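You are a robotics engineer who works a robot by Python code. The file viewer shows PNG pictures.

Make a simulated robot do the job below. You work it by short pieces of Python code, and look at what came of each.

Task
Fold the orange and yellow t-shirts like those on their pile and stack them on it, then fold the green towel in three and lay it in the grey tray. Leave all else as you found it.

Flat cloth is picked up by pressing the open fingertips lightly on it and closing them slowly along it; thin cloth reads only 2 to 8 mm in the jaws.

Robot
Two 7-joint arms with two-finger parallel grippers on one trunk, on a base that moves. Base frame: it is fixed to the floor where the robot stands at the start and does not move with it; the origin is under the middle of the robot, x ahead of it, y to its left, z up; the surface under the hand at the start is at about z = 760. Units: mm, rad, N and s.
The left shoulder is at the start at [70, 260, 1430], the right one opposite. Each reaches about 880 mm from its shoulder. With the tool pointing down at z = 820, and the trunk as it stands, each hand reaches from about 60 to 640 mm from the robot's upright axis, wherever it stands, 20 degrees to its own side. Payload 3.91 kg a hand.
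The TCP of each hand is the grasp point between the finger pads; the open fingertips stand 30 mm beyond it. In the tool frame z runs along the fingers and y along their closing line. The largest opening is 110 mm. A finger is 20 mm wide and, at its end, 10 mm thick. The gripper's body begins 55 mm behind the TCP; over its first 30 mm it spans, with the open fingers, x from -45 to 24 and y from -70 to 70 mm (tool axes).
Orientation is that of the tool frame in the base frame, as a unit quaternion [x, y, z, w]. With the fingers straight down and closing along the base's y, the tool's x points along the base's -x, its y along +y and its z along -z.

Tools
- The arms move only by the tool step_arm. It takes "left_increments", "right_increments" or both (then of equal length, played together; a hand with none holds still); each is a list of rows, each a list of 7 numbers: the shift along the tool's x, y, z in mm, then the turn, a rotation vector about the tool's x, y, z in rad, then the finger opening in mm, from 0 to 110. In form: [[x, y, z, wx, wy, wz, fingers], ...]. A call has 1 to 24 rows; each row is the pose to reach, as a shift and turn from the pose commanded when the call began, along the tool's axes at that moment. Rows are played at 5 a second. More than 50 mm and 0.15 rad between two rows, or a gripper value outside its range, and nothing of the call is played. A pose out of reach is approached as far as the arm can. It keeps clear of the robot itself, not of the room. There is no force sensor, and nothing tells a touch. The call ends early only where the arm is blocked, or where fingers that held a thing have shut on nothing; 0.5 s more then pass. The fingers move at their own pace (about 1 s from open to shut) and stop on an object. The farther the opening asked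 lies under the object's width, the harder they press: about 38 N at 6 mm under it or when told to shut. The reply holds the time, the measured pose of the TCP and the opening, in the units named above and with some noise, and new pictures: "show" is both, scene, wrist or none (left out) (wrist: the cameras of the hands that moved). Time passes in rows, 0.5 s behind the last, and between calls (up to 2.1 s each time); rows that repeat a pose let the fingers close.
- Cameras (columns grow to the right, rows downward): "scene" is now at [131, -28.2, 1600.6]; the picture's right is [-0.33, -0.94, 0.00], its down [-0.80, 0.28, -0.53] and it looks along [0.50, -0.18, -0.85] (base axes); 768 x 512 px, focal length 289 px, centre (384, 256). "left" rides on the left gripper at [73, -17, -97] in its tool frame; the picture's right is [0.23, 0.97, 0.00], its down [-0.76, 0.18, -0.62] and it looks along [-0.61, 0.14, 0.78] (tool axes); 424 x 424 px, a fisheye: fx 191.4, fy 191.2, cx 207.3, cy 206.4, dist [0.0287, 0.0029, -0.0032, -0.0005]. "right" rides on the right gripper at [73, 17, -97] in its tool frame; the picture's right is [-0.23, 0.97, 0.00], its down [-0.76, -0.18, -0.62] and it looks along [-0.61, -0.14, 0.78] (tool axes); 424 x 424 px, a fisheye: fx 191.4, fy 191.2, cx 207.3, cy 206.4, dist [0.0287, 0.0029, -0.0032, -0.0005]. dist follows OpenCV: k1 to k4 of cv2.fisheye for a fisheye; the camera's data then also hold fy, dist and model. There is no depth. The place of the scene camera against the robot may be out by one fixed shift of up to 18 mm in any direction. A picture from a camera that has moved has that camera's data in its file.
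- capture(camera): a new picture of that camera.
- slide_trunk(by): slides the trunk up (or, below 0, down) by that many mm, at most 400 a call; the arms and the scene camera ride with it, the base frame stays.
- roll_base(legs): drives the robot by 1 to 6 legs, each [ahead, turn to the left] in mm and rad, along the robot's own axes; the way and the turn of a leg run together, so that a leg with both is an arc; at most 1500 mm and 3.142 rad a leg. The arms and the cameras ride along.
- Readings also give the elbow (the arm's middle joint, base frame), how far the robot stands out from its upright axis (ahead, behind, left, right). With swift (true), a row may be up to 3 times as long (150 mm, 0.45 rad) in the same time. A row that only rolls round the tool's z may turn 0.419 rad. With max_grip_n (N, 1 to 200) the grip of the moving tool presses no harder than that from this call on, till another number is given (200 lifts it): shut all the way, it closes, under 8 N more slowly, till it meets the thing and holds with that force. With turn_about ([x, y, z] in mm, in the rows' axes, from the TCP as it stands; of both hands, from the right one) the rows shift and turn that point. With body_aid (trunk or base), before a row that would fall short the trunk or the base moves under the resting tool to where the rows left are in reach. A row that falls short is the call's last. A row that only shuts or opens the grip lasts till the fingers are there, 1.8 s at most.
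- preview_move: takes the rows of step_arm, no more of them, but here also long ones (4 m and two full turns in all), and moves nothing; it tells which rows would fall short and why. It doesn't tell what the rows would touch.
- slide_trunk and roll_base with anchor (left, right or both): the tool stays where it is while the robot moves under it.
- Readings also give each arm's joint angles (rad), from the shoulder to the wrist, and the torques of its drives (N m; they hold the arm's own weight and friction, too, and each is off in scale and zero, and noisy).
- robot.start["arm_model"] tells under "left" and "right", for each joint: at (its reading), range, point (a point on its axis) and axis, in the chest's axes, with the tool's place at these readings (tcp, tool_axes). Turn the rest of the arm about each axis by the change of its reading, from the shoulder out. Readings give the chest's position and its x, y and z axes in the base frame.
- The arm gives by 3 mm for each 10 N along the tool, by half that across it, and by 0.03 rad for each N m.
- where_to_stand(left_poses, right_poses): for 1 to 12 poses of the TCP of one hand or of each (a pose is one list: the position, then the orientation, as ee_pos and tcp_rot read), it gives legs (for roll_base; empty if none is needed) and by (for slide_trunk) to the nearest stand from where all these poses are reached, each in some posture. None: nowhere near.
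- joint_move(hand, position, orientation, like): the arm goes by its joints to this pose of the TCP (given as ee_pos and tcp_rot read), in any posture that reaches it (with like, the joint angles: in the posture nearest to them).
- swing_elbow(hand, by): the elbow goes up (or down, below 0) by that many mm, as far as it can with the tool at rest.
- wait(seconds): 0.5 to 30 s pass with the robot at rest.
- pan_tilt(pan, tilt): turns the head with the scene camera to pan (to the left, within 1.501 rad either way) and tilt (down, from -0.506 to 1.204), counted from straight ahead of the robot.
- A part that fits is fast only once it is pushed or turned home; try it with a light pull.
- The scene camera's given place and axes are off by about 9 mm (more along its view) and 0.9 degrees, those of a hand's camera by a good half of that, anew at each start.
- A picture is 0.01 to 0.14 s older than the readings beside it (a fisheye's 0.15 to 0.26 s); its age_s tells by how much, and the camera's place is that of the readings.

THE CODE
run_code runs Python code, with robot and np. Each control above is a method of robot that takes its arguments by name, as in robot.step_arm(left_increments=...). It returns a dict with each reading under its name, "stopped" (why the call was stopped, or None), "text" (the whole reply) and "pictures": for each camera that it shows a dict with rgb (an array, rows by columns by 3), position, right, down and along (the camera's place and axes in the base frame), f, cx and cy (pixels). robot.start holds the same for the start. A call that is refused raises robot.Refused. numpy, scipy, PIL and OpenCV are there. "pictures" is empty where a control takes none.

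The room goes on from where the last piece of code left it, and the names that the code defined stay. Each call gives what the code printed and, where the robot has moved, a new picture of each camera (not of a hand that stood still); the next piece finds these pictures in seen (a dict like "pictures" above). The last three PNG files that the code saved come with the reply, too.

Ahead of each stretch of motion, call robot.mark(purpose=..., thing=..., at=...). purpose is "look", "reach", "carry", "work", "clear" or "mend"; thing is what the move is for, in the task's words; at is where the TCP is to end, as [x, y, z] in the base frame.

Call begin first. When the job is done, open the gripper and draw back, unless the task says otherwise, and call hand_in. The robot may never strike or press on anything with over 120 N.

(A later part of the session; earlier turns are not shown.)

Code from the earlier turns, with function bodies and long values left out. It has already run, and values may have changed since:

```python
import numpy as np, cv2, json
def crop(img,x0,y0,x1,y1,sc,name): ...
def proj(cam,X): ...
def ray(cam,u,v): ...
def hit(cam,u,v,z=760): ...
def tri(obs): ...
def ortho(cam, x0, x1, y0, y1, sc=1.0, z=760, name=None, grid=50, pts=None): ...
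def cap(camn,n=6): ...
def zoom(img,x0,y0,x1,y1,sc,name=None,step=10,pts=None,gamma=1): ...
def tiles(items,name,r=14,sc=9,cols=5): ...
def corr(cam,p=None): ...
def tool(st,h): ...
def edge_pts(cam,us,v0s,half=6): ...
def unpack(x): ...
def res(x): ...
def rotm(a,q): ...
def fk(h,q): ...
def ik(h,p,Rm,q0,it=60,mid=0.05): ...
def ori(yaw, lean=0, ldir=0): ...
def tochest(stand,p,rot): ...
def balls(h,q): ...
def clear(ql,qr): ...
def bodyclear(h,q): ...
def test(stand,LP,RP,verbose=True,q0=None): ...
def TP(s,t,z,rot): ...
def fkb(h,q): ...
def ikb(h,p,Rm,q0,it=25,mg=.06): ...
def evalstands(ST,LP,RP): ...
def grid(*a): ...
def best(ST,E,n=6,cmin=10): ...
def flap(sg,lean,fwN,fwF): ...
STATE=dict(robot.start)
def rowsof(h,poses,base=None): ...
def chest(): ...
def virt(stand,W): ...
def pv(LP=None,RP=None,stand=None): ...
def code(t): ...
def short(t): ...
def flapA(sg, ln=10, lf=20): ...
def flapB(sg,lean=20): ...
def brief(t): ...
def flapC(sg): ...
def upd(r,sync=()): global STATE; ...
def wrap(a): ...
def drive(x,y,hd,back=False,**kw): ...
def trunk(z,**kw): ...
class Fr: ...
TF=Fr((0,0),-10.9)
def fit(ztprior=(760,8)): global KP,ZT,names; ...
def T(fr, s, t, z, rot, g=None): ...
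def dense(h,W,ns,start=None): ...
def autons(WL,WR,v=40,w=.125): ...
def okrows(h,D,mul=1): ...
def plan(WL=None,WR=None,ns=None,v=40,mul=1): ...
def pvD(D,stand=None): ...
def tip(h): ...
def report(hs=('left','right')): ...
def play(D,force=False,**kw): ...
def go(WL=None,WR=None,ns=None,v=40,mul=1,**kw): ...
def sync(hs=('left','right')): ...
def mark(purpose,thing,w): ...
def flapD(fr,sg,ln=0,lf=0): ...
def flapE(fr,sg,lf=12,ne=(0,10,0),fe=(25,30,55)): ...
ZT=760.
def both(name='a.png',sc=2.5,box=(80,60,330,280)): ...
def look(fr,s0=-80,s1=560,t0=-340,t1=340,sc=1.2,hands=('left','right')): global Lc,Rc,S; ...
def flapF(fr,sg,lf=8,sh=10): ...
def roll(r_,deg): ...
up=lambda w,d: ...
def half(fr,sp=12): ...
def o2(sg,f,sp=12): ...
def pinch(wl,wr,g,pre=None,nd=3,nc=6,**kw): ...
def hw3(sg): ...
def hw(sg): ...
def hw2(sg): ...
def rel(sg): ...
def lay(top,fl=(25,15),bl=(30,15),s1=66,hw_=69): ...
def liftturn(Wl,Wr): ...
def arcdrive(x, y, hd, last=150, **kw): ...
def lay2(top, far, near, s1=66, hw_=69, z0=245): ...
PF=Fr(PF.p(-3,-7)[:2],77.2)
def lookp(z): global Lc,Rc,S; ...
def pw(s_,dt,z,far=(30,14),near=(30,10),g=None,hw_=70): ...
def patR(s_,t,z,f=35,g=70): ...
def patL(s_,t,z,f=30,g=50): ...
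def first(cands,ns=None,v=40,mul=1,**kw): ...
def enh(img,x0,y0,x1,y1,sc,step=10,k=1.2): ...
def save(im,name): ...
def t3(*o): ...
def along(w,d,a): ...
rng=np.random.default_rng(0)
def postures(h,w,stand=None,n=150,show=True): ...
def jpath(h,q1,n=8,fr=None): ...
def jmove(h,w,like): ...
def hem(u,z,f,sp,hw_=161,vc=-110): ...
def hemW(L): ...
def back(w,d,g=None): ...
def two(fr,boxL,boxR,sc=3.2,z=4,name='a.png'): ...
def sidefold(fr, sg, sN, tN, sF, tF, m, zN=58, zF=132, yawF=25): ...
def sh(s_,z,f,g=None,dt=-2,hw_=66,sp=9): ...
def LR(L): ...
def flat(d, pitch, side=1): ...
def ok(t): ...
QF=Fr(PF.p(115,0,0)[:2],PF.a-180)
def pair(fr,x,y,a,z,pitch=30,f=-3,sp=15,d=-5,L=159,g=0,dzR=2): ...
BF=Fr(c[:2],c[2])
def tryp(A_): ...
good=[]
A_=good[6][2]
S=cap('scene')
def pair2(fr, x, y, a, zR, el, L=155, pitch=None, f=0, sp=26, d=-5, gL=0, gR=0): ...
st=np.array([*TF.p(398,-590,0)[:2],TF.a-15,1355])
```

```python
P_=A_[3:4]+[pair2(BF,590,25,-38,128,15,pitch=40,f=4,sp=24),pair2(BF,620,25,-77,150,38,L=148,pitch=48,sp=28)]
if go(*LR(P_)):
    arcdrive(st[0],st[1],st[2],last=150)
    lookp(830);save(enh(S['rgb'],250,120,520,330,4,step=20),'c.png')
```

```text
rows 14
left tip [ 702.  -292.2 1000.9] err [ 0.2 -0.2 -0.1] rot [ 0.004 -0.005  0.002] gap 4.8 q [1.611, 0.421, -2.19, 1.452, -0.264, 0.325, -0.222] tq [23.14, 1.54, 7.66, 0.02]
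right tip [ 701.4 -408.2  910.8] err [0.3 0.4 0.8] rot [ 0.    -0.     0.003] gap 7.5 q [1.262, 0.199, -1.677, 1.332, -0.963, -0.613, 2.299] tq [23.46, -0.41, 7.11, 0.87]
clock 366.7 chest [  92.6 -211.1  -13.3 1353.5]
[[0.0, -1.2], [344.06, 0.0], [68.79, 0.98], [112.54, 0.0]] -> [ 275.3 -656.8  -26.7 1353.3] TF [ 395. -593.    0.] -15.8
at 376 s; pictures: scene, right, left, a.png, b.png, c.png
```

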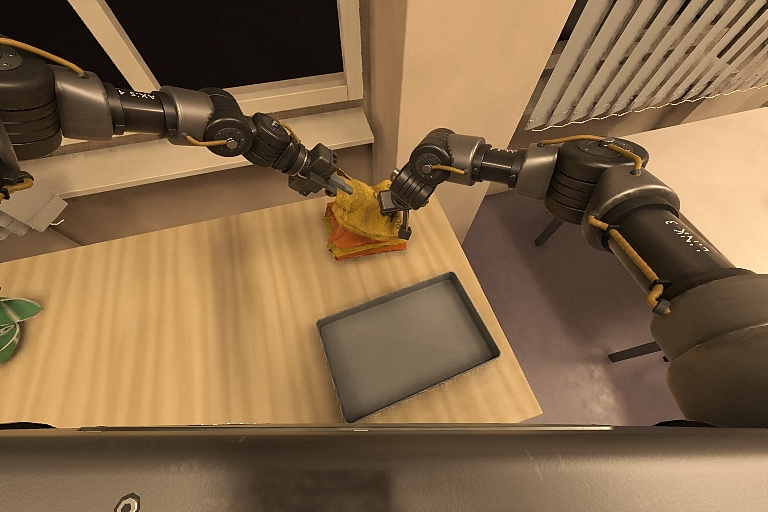

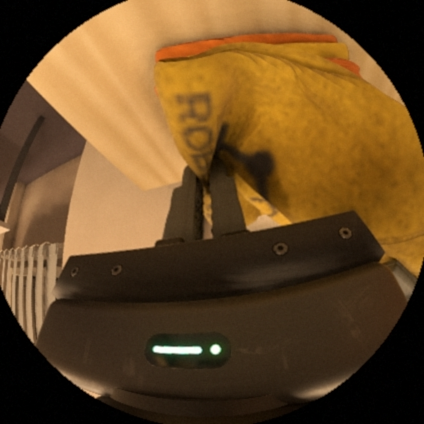

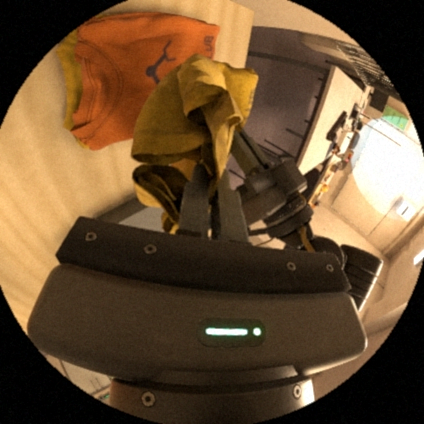

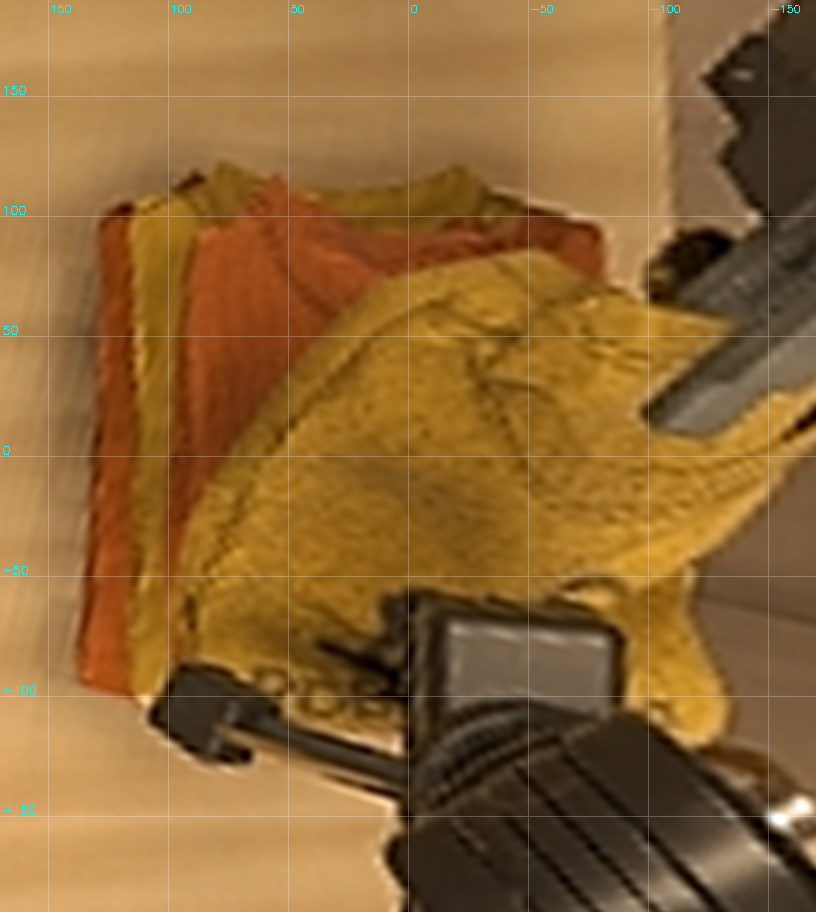

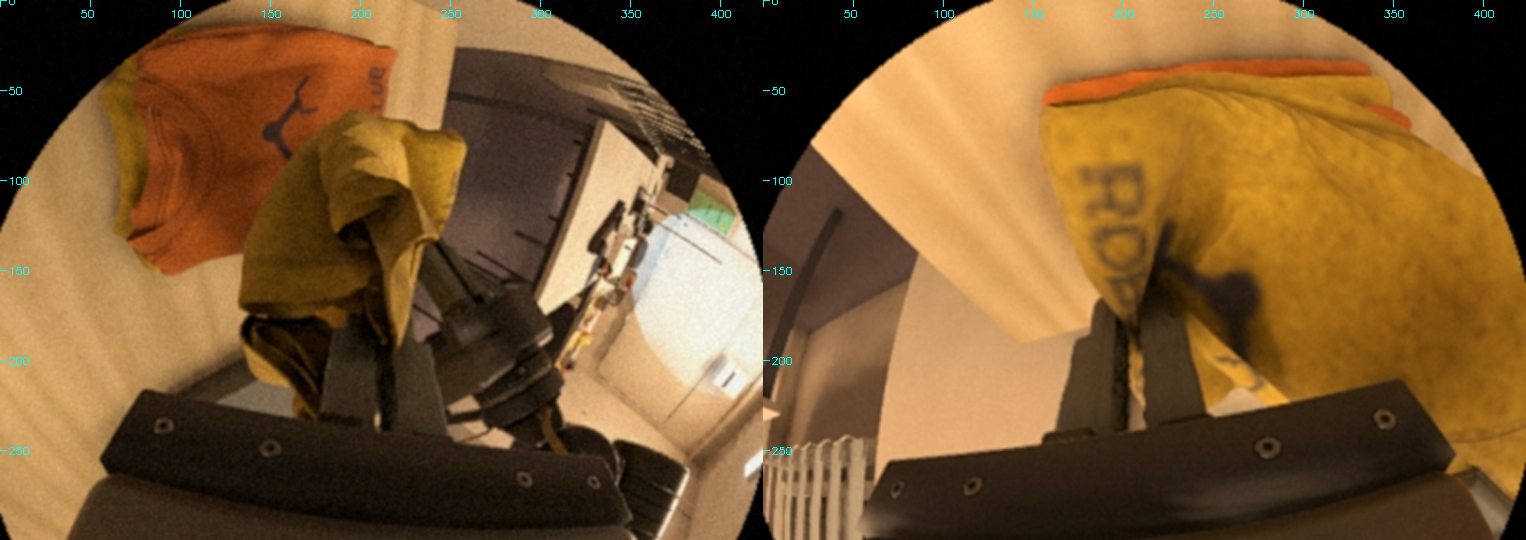

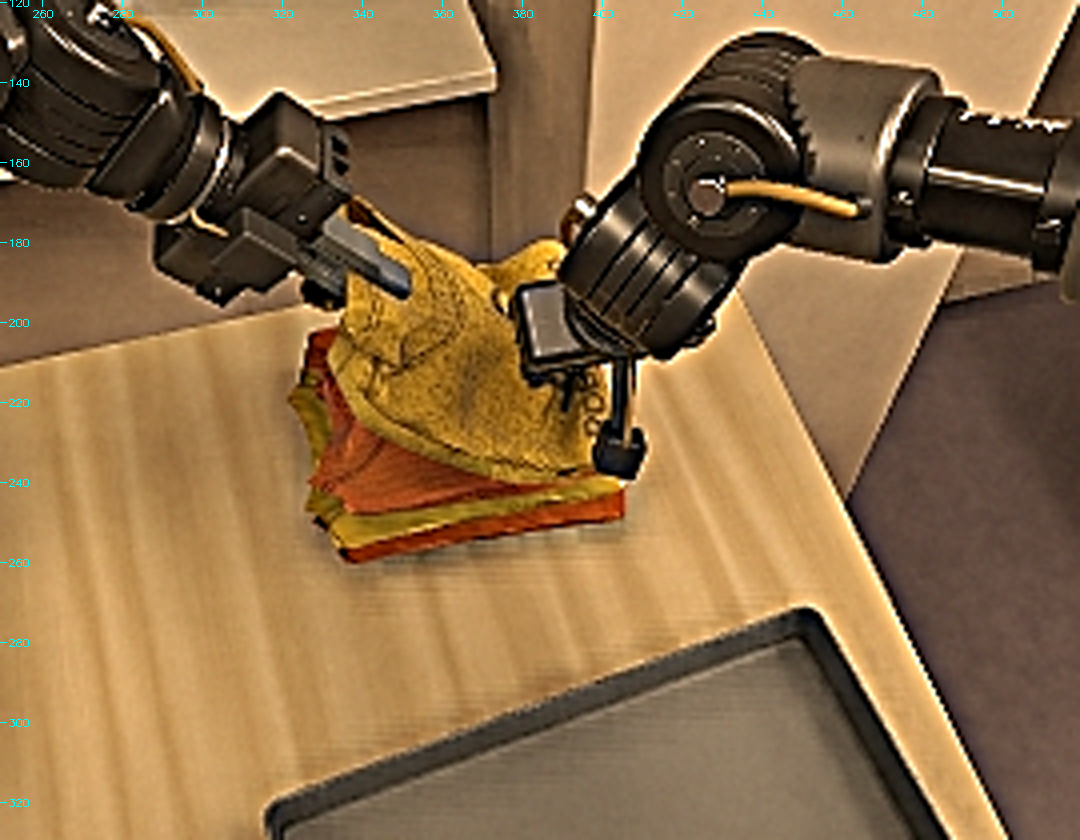

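```python
trunk(1328)
for el,pt,f in ((55,60,-20),(50,55,-15),(45,55,-10)):
    B=[pair2(QF,115,0,0,112,el-8,L=144,pitch=pt-5,sp=24,f=f*.6),pair2(QF,115,0,0,76,el,L=138,pitch=pt,sp=20,f=f)]
    t=pvD(plan(*LR(B)));print(el,ok(t))
    if 'every row' in t: break
go(*LR(B),ns=[3,3])
lookp(830);save(enh(S['rgb'],250,120,520,330,4,step=20),'c.png')
```

```text
[ 272.8 -655.7  -26.7 1329.9]
55 OK
rows 6
left tip [ 888.4 -923.1  949.1] err [ 0.2 -0.3  0.1] rot [ 0.002 -0.002  0.003] gap 4.5 q [1.58, 0.154, -2.211, 1.047, -0.466, 0.48, -0.216] tq [26.15, 1.16, 6.21, -2.18]
right tip [  870.6 -1000.1   834.4] err [-0.1 -0.  -1.6] rot [-0.003 -0.003 -0.005] gap 6.9 q [1.173, 0.086, -1.588, 0.693, -0.782, 0.0, 1.92] tq [24.9, -1.5, 4.52, 0.92]
clock 381.2 chest [ 273.4 -655.9  -26.7 1327.8]
at 382 s; pictures: scene, right, left, a.png, b.png, c.png
```

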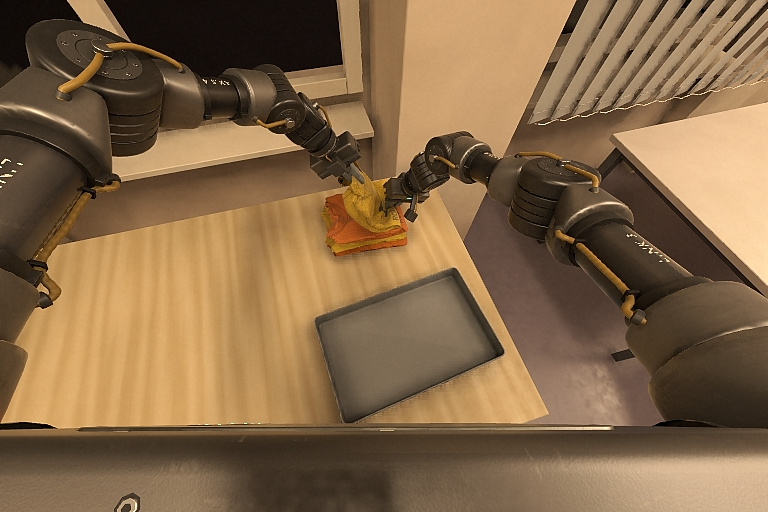

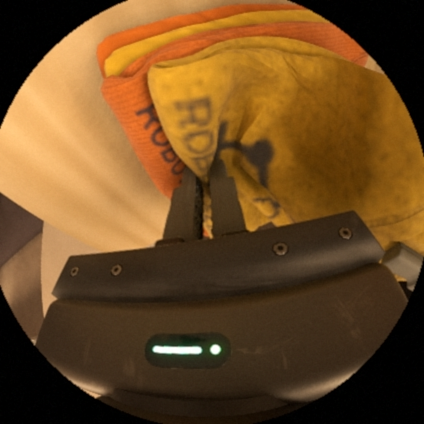

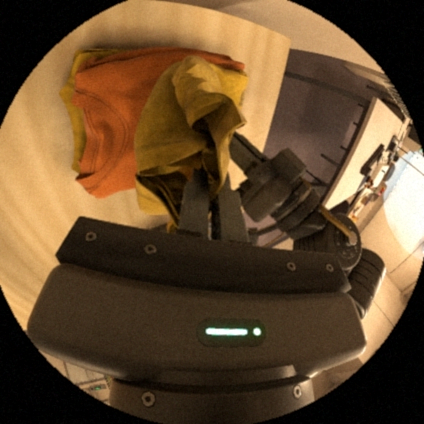

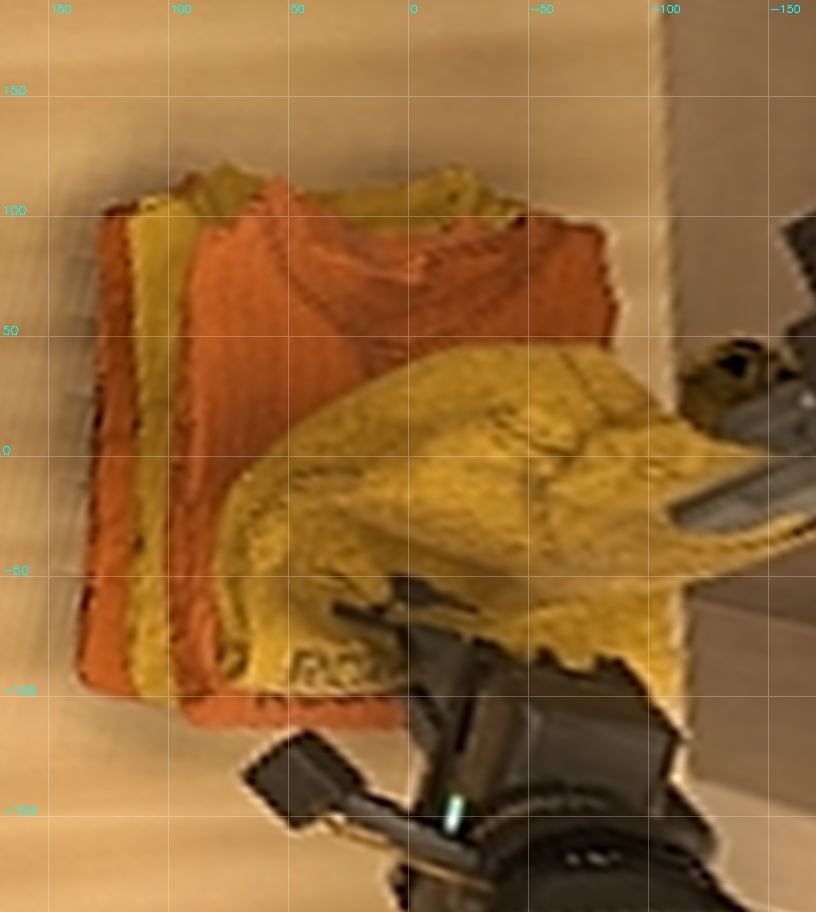

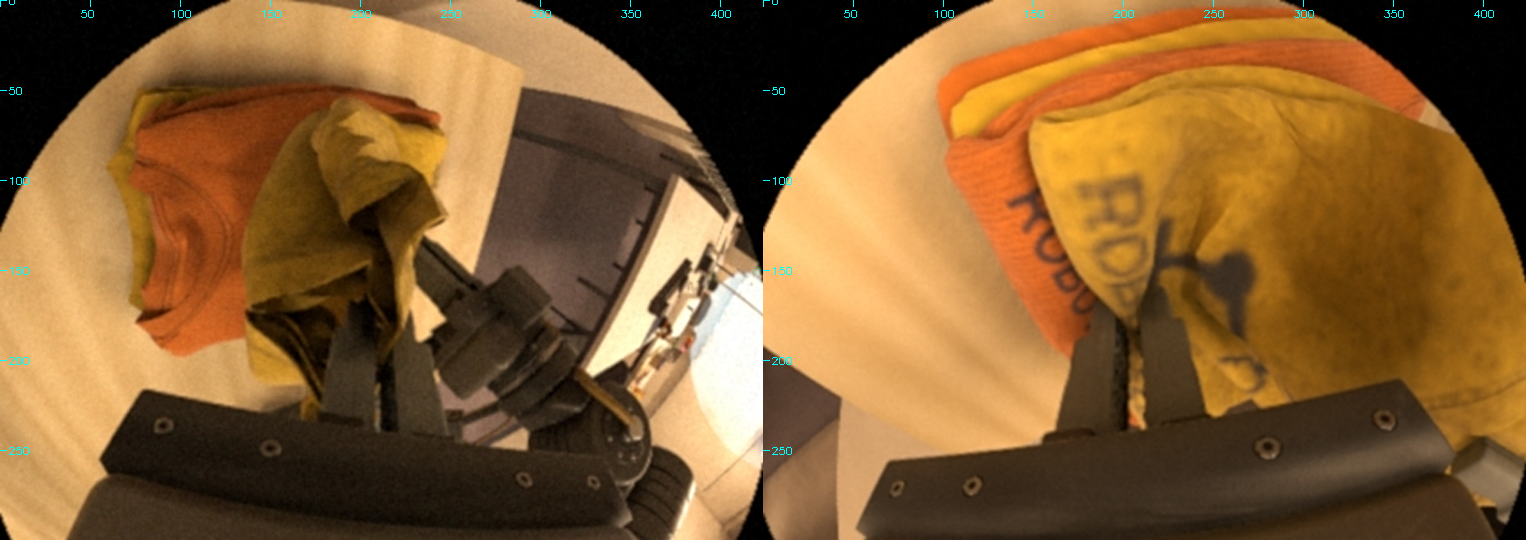

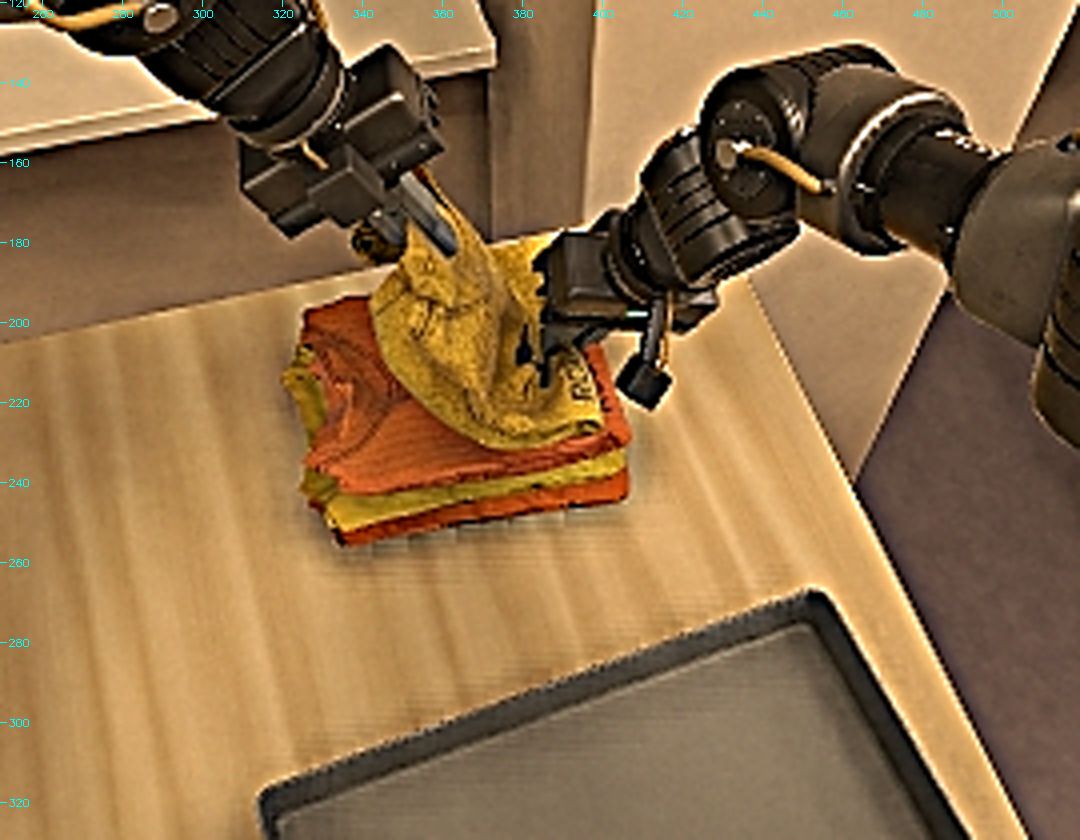

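```python
def LQ(s_,z,pitch,g=0,t=0,d=-5): return T(QF,115-s_,-t,z,flat(d,pitch),g)
go([LQ(6,160,62),LQ(18,132,60)],None,ns=[2,2])
lookp(830);save(enh(S['rgb'],300,150,440,270,7,step=20),'c.png')
```

```text
rows 4
left tip [ 892.8 -905.3  891.8] err [ 0.5 -0.4 -0.2] rot [ 0.001 -0.004 -0.   ] gap 4.5 q [1.452, 0.162, -2.175, 0.948, -0.473, 0.464, -0.337] tq [26.23, 0.4, 6.24, -1.12]
clock 385.1 chest [ 273.2 -656.3  -26.7 1327.9]
at 385 s; pictures: scene, left, a.png, b.png, c.png
```

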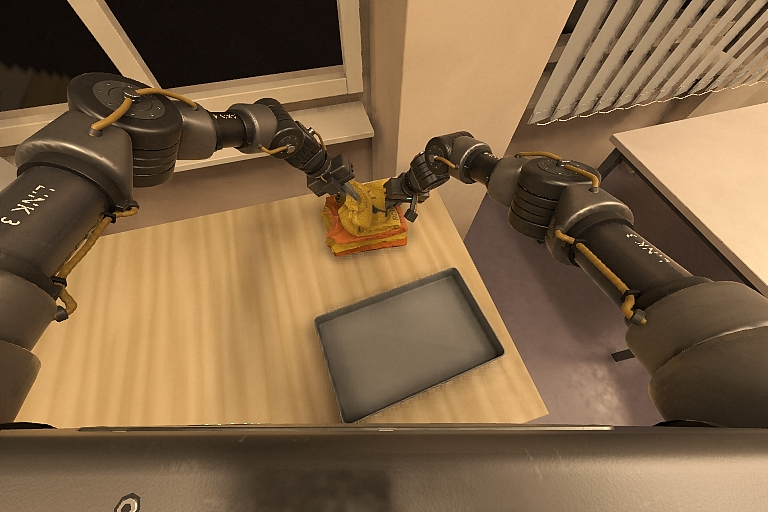

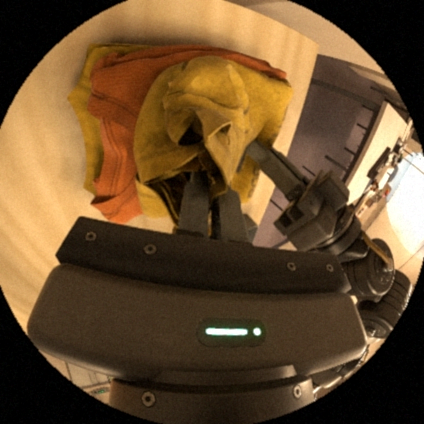

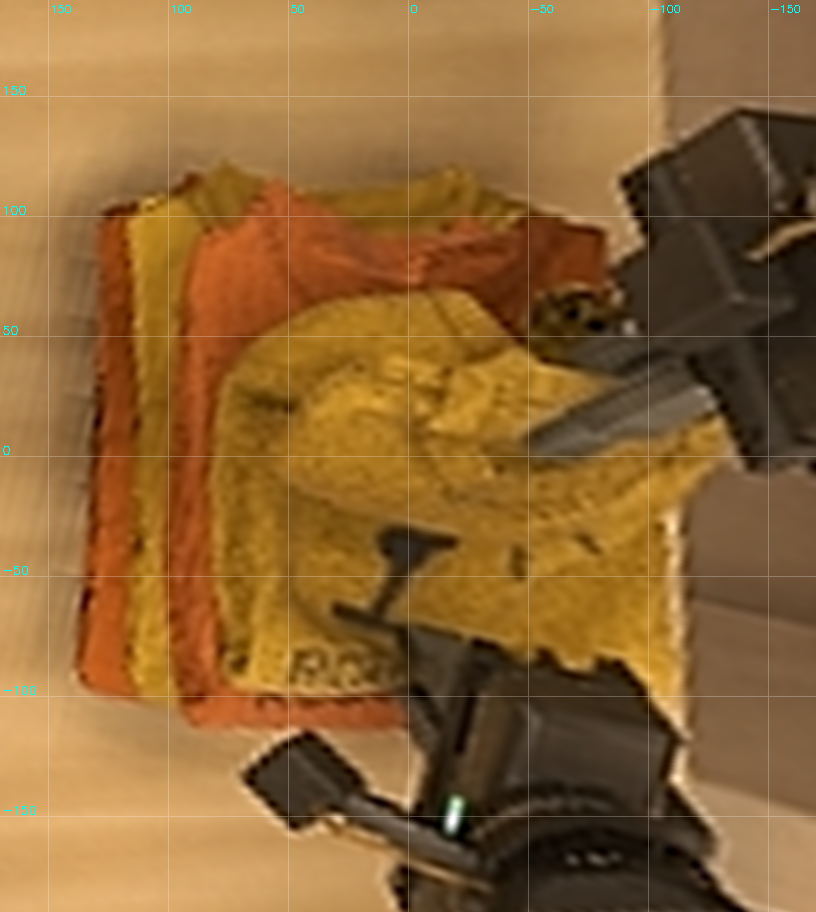

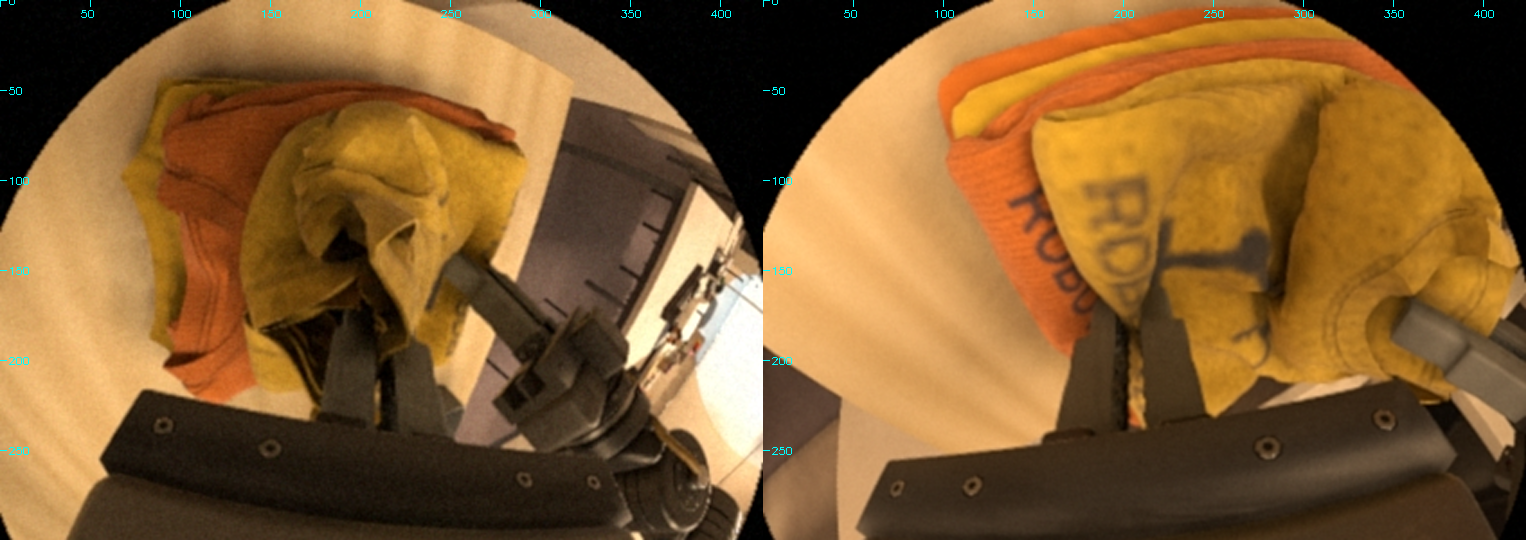

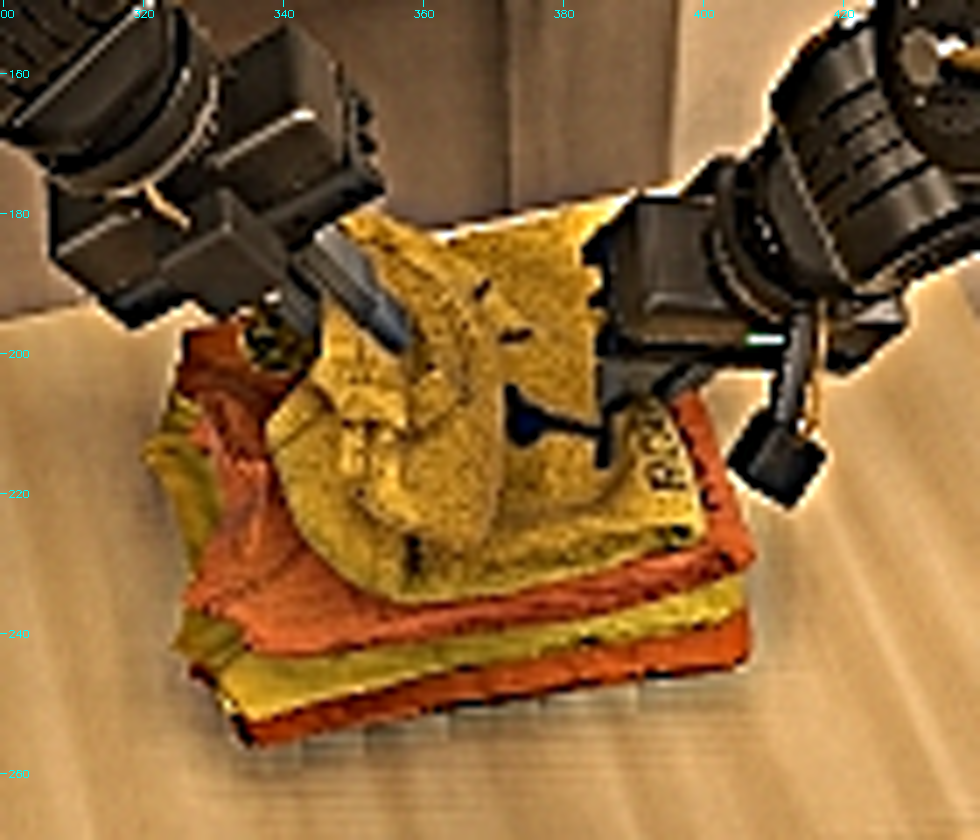

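```python
Lc=cap('left',8);S=cap('scene',8)
g=(np.clip(Lc['rgb']/255.*1.25,0,1)**.6*255).astype(np.uint8)
save(enh(g,110,50,300,240,5.5),'a.png')
g=(np.clip(S['rgb']/255.*1.1,0,1)**.7*255).astype(np.uint8)
save(enh(g,320,170,400,245,12,step=10,k=.7),'b.png')
```

```text
at 389 s; pictures: a.png, b.png
```

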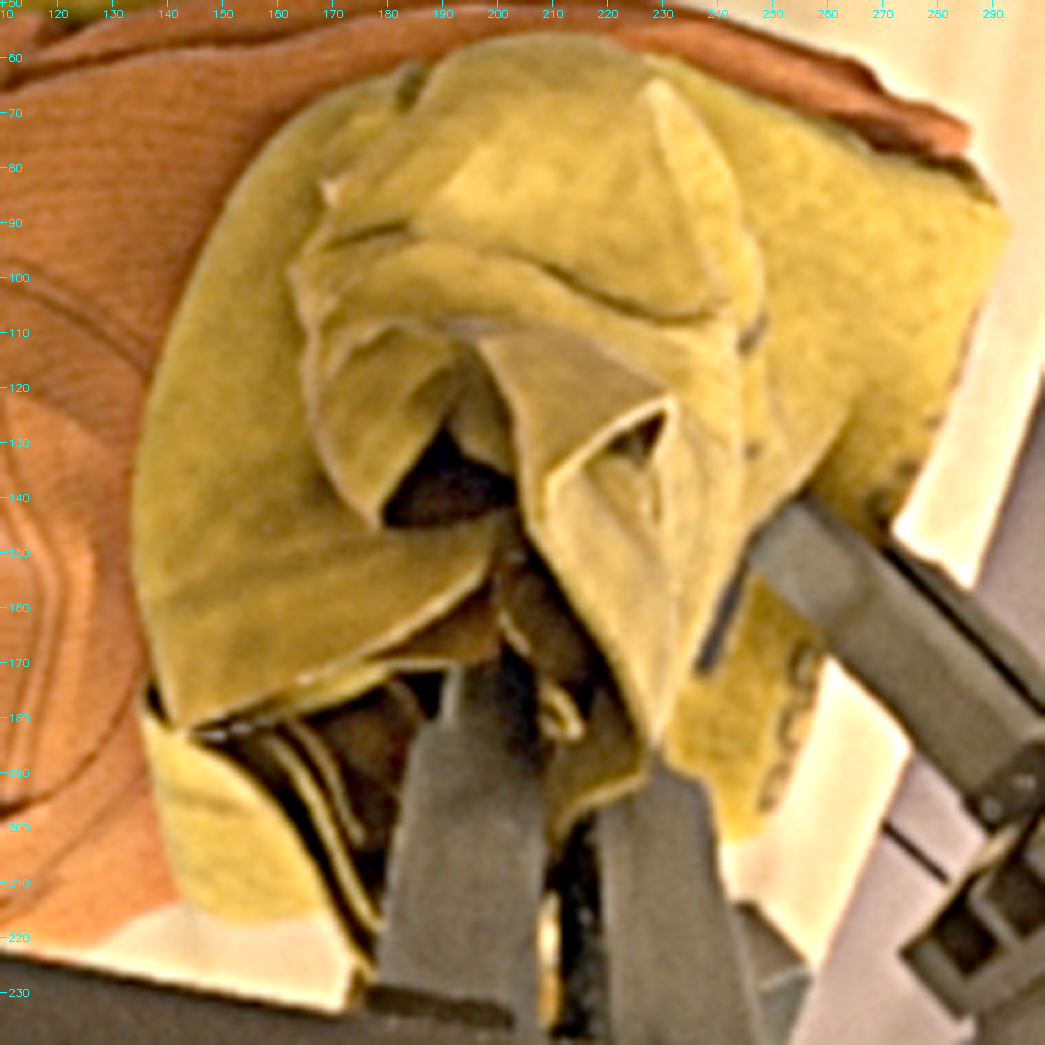

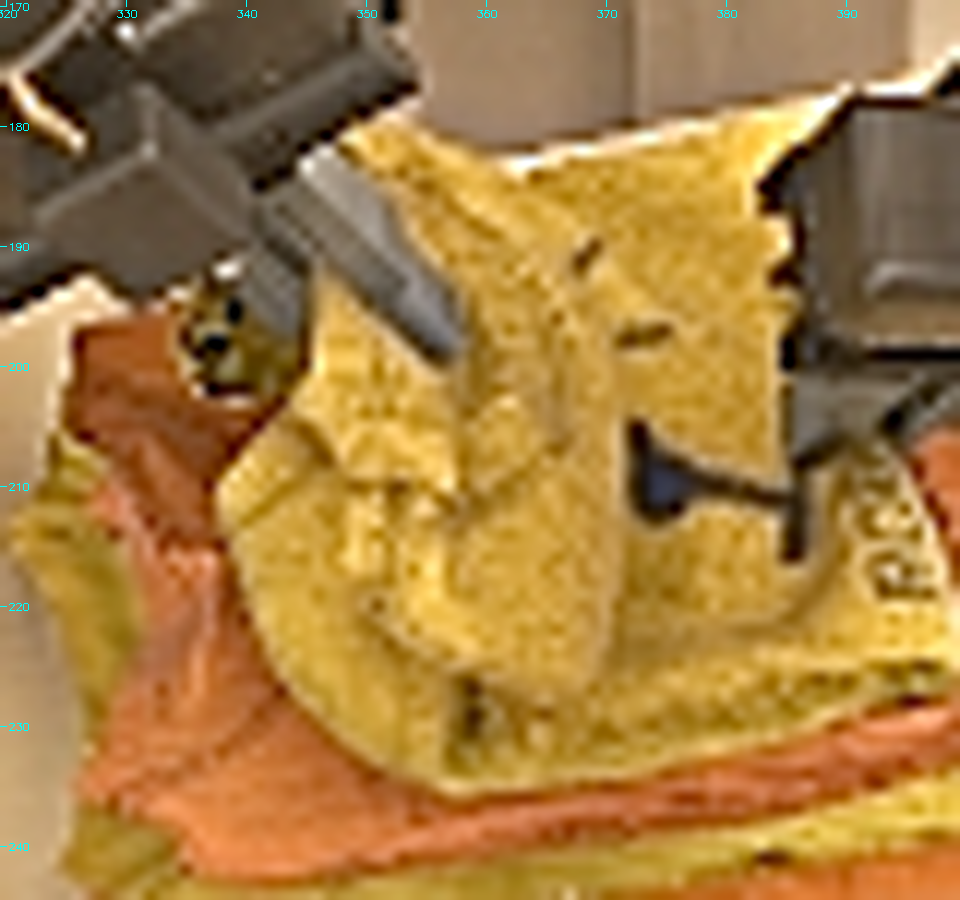

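```python
def RQ(s_,z,f,sp,g=0,t=0): return T(QF,115-s_,-t,z,o2(-1,f,sp),g)
C=[]
for sp in (26,34,42):
    C.append(([LQ(45,170,45),LQ(78,180,24),LQ(84,160,12),LQ(86,138,8)],[RQ(-80,118,-15,22),RQ(-74,185,-5,sp-4),RQ(-42,240,0,sp),RQ(-6,256,0,sp)]))
mark('mend','yellow t-shirt',C[0][0][-1])
first(C,v=35)
lookp(830);save(enh(S['rgb'],290,130,450,270,6,step=20),'c.png')
```

```text
candidate 0
rows 9
left tip [ 908.5 -839.2  897.6] err [ 1.2 -0.6 -0.3] rot [0.007 0.003 0.004] gap 4.5 q [0.939, 0.347, -1.676, 0.52, 0.209, 1.178, -0.438] tq [22.68, 3.21, 4.37, 0.86]
right tip [ 886.8 -928.8 1015.4] err [ 0.1 -0.6 -0.6] rot [0.002 0.005 0.002] gap 6.9 q [1.494, -0.049, -1.58, 1.08, -1.223, -0.403, 2.381] tq [25.02, 0.53, 6.85, -0.07]
clock 391.6 chest [ 273.6 -656.1  -26.7 1328.1]
at 392 s; pictures: scene, right, left, a.png, b.png, c.png
```

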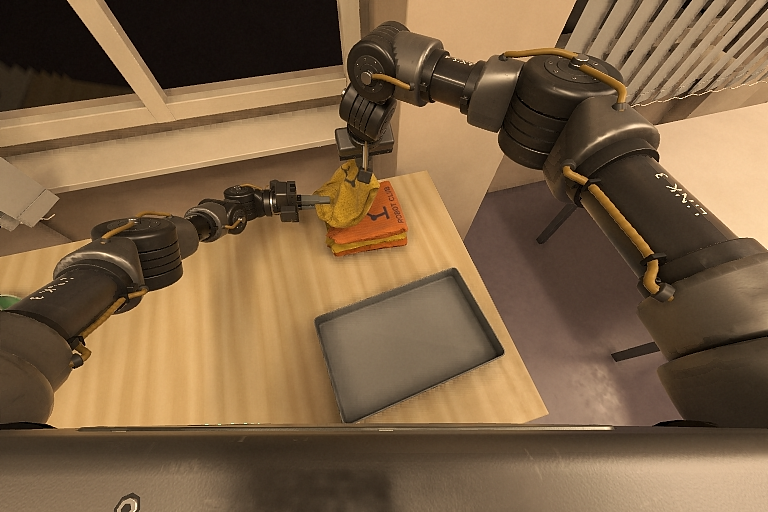

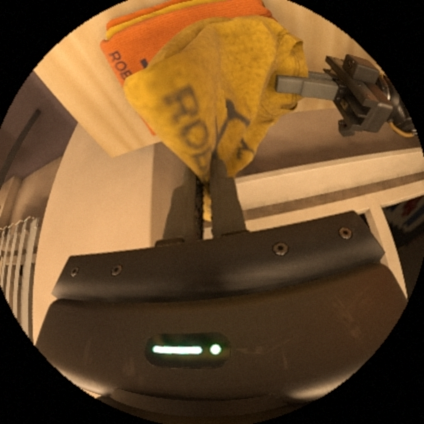

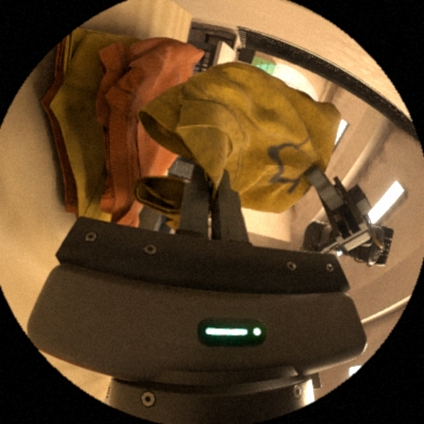

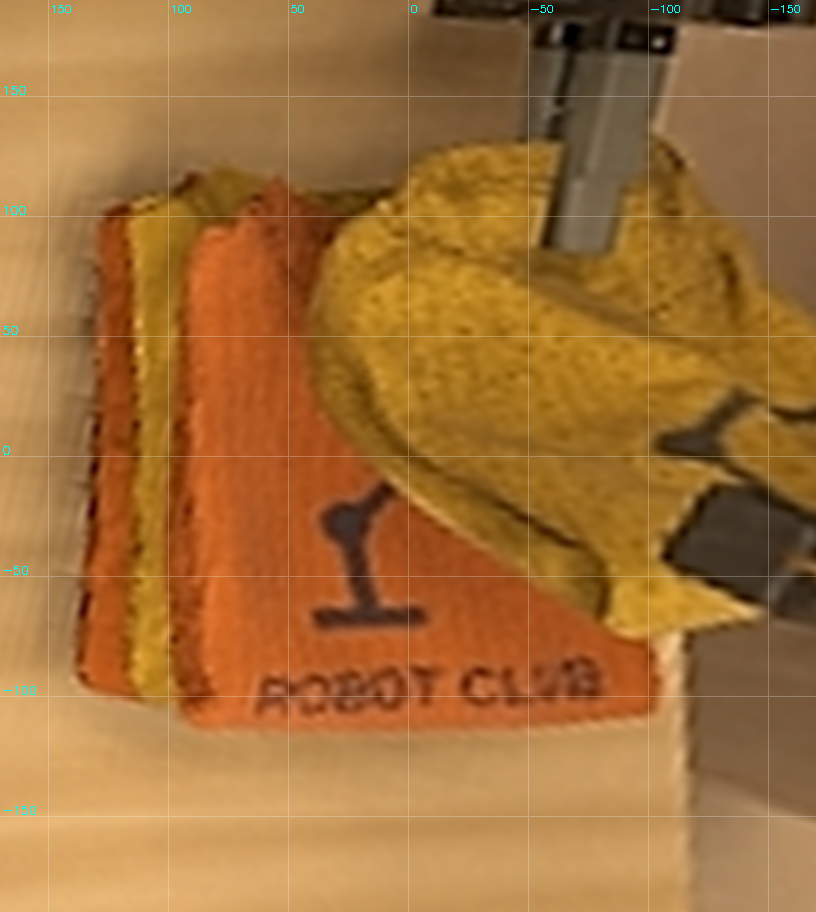

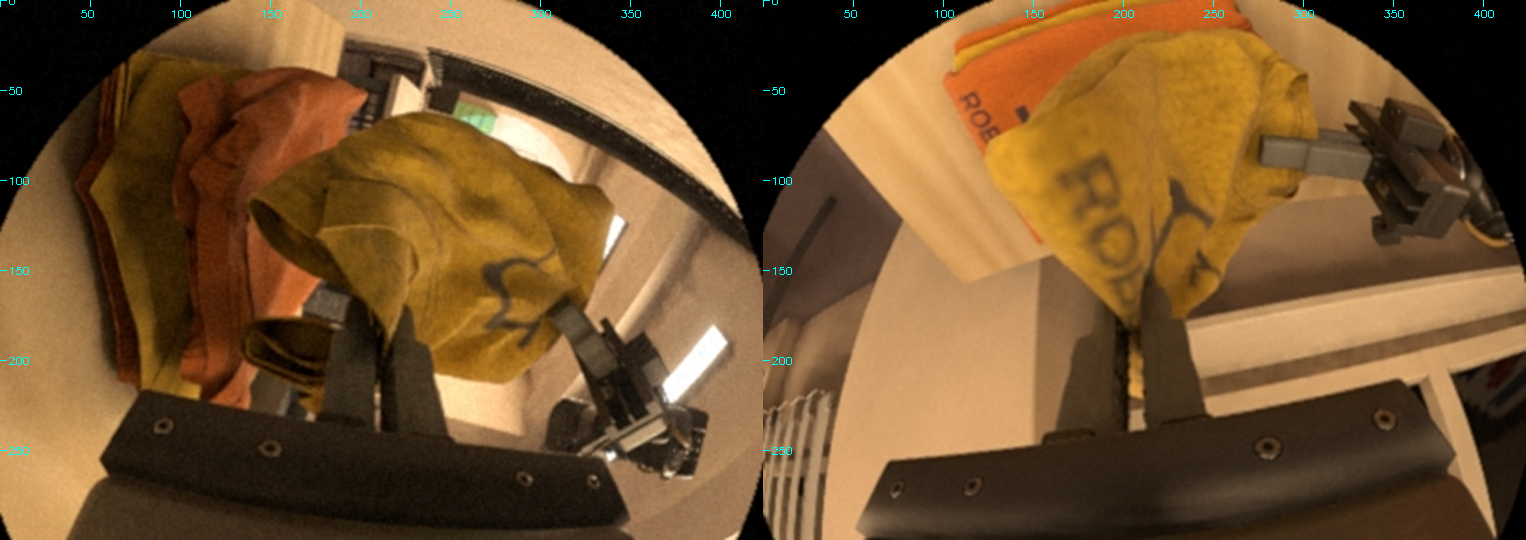

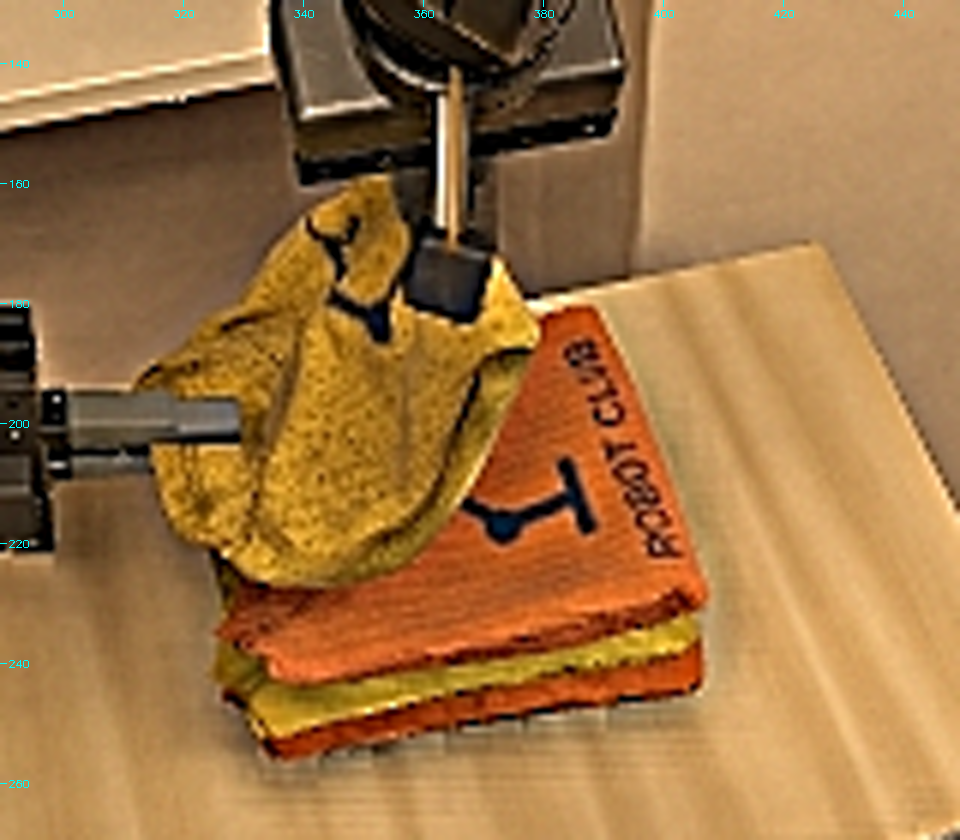

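```python
def sph(cam,px,c0,r):
    c_=corr(cam);d=ray(c_,*px);d=d/np.linalg.norm(d);o=c_['position']-c0;b=o@d;q=b*b-(o@o-r*r)
    return [ (PF.inv(c_['position']+d*t)-[0,0,ZT]).round() for t in ((-b-np.sqrt(max(q,0))),(-b+np.sqrt(max(q,0))))],round(q)
p,r_=tool(STATE,'left');c0=p+r_.apply([0,0,15])
print(PF.inv(c0)-[0,0,ZT],PF.inv(corr(Lc)['position'])-[0,0,ZT])
for px in ((139,112),(135,190)): print(px,sph(Lc,px,c0,82))
g=(np.clip(Lc['rgb']/255.*1.25,0,1)**.6*255).astype(np.uint8)
save(enh(g,70,30,350,240,4.5),'a.png')
```

```text
[100.47763083  -2.62253983 139.72877767] [208.47062034 -83.31760654 138.70350391]
(139, 112) ([array([148., -62., 109.]), array([ 69., -34.,  71.])], 2127)
(135, 190) ([array([167., -44., 118.]), array([80., 39., 72.])], 4192)
at 392 s; pictures: a.png
```

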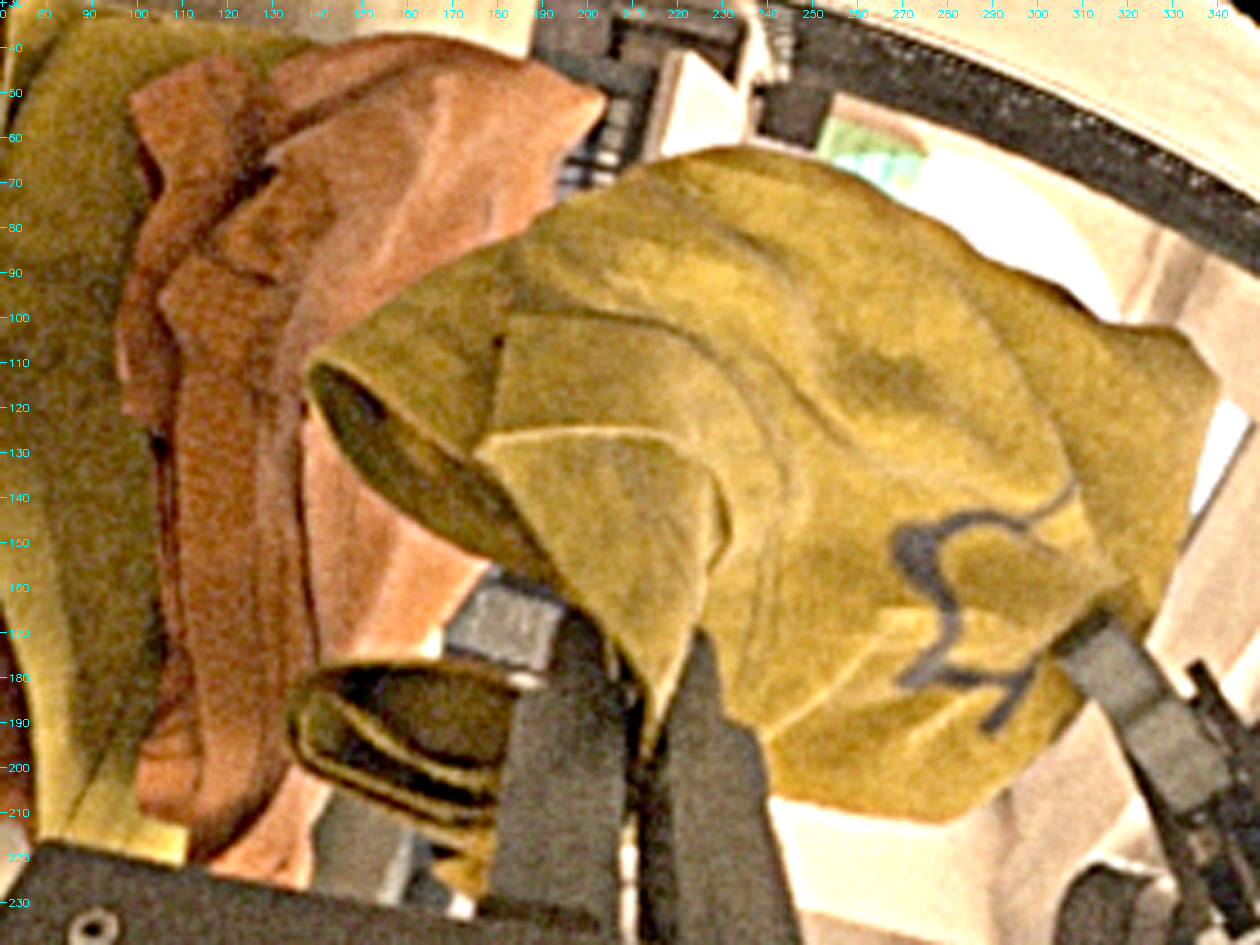

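```python
C=[([LQ(96,150,p_)],[RQ(78,300,f,sp)]) for p_,f,sp in ((0,0,26),(0,0,34),(5,0,34),(5,-10,40))]
first(C,v=30)
lookp(830);save(enh(S['rgb'],270,110,430,270,6,step=20),'c.png')
```

```text
candidate 0
rows 4
left tip [ 910.4 -829.8  909.5] err [ 0.9 -0.9 -0.4] rot [ 0.004 -0.001  0.001] gap 4.5 q [0.899, 0.225, -1.484, 0.216, 0.059, 1.452, -0.599] tq [22.11, 2.59, 2.98, 1.86]
right tip [ 905.8 -847.1 1059.3] err [ 0.5 -0.8 -0.7] rot [0.002 0.005 0.002] gap 6.9 q [1.566, -0.269, -1.541, 0.876, -1.297, -0.37, 2.414] tq [23.93, 0.85, 5.61, 0.5]
clock 395.6 chest [ 273.7 -656.1  -26.7 1329. ]
at 396 s; pictures: scene, right, left, a.png, b.png, c.png
```

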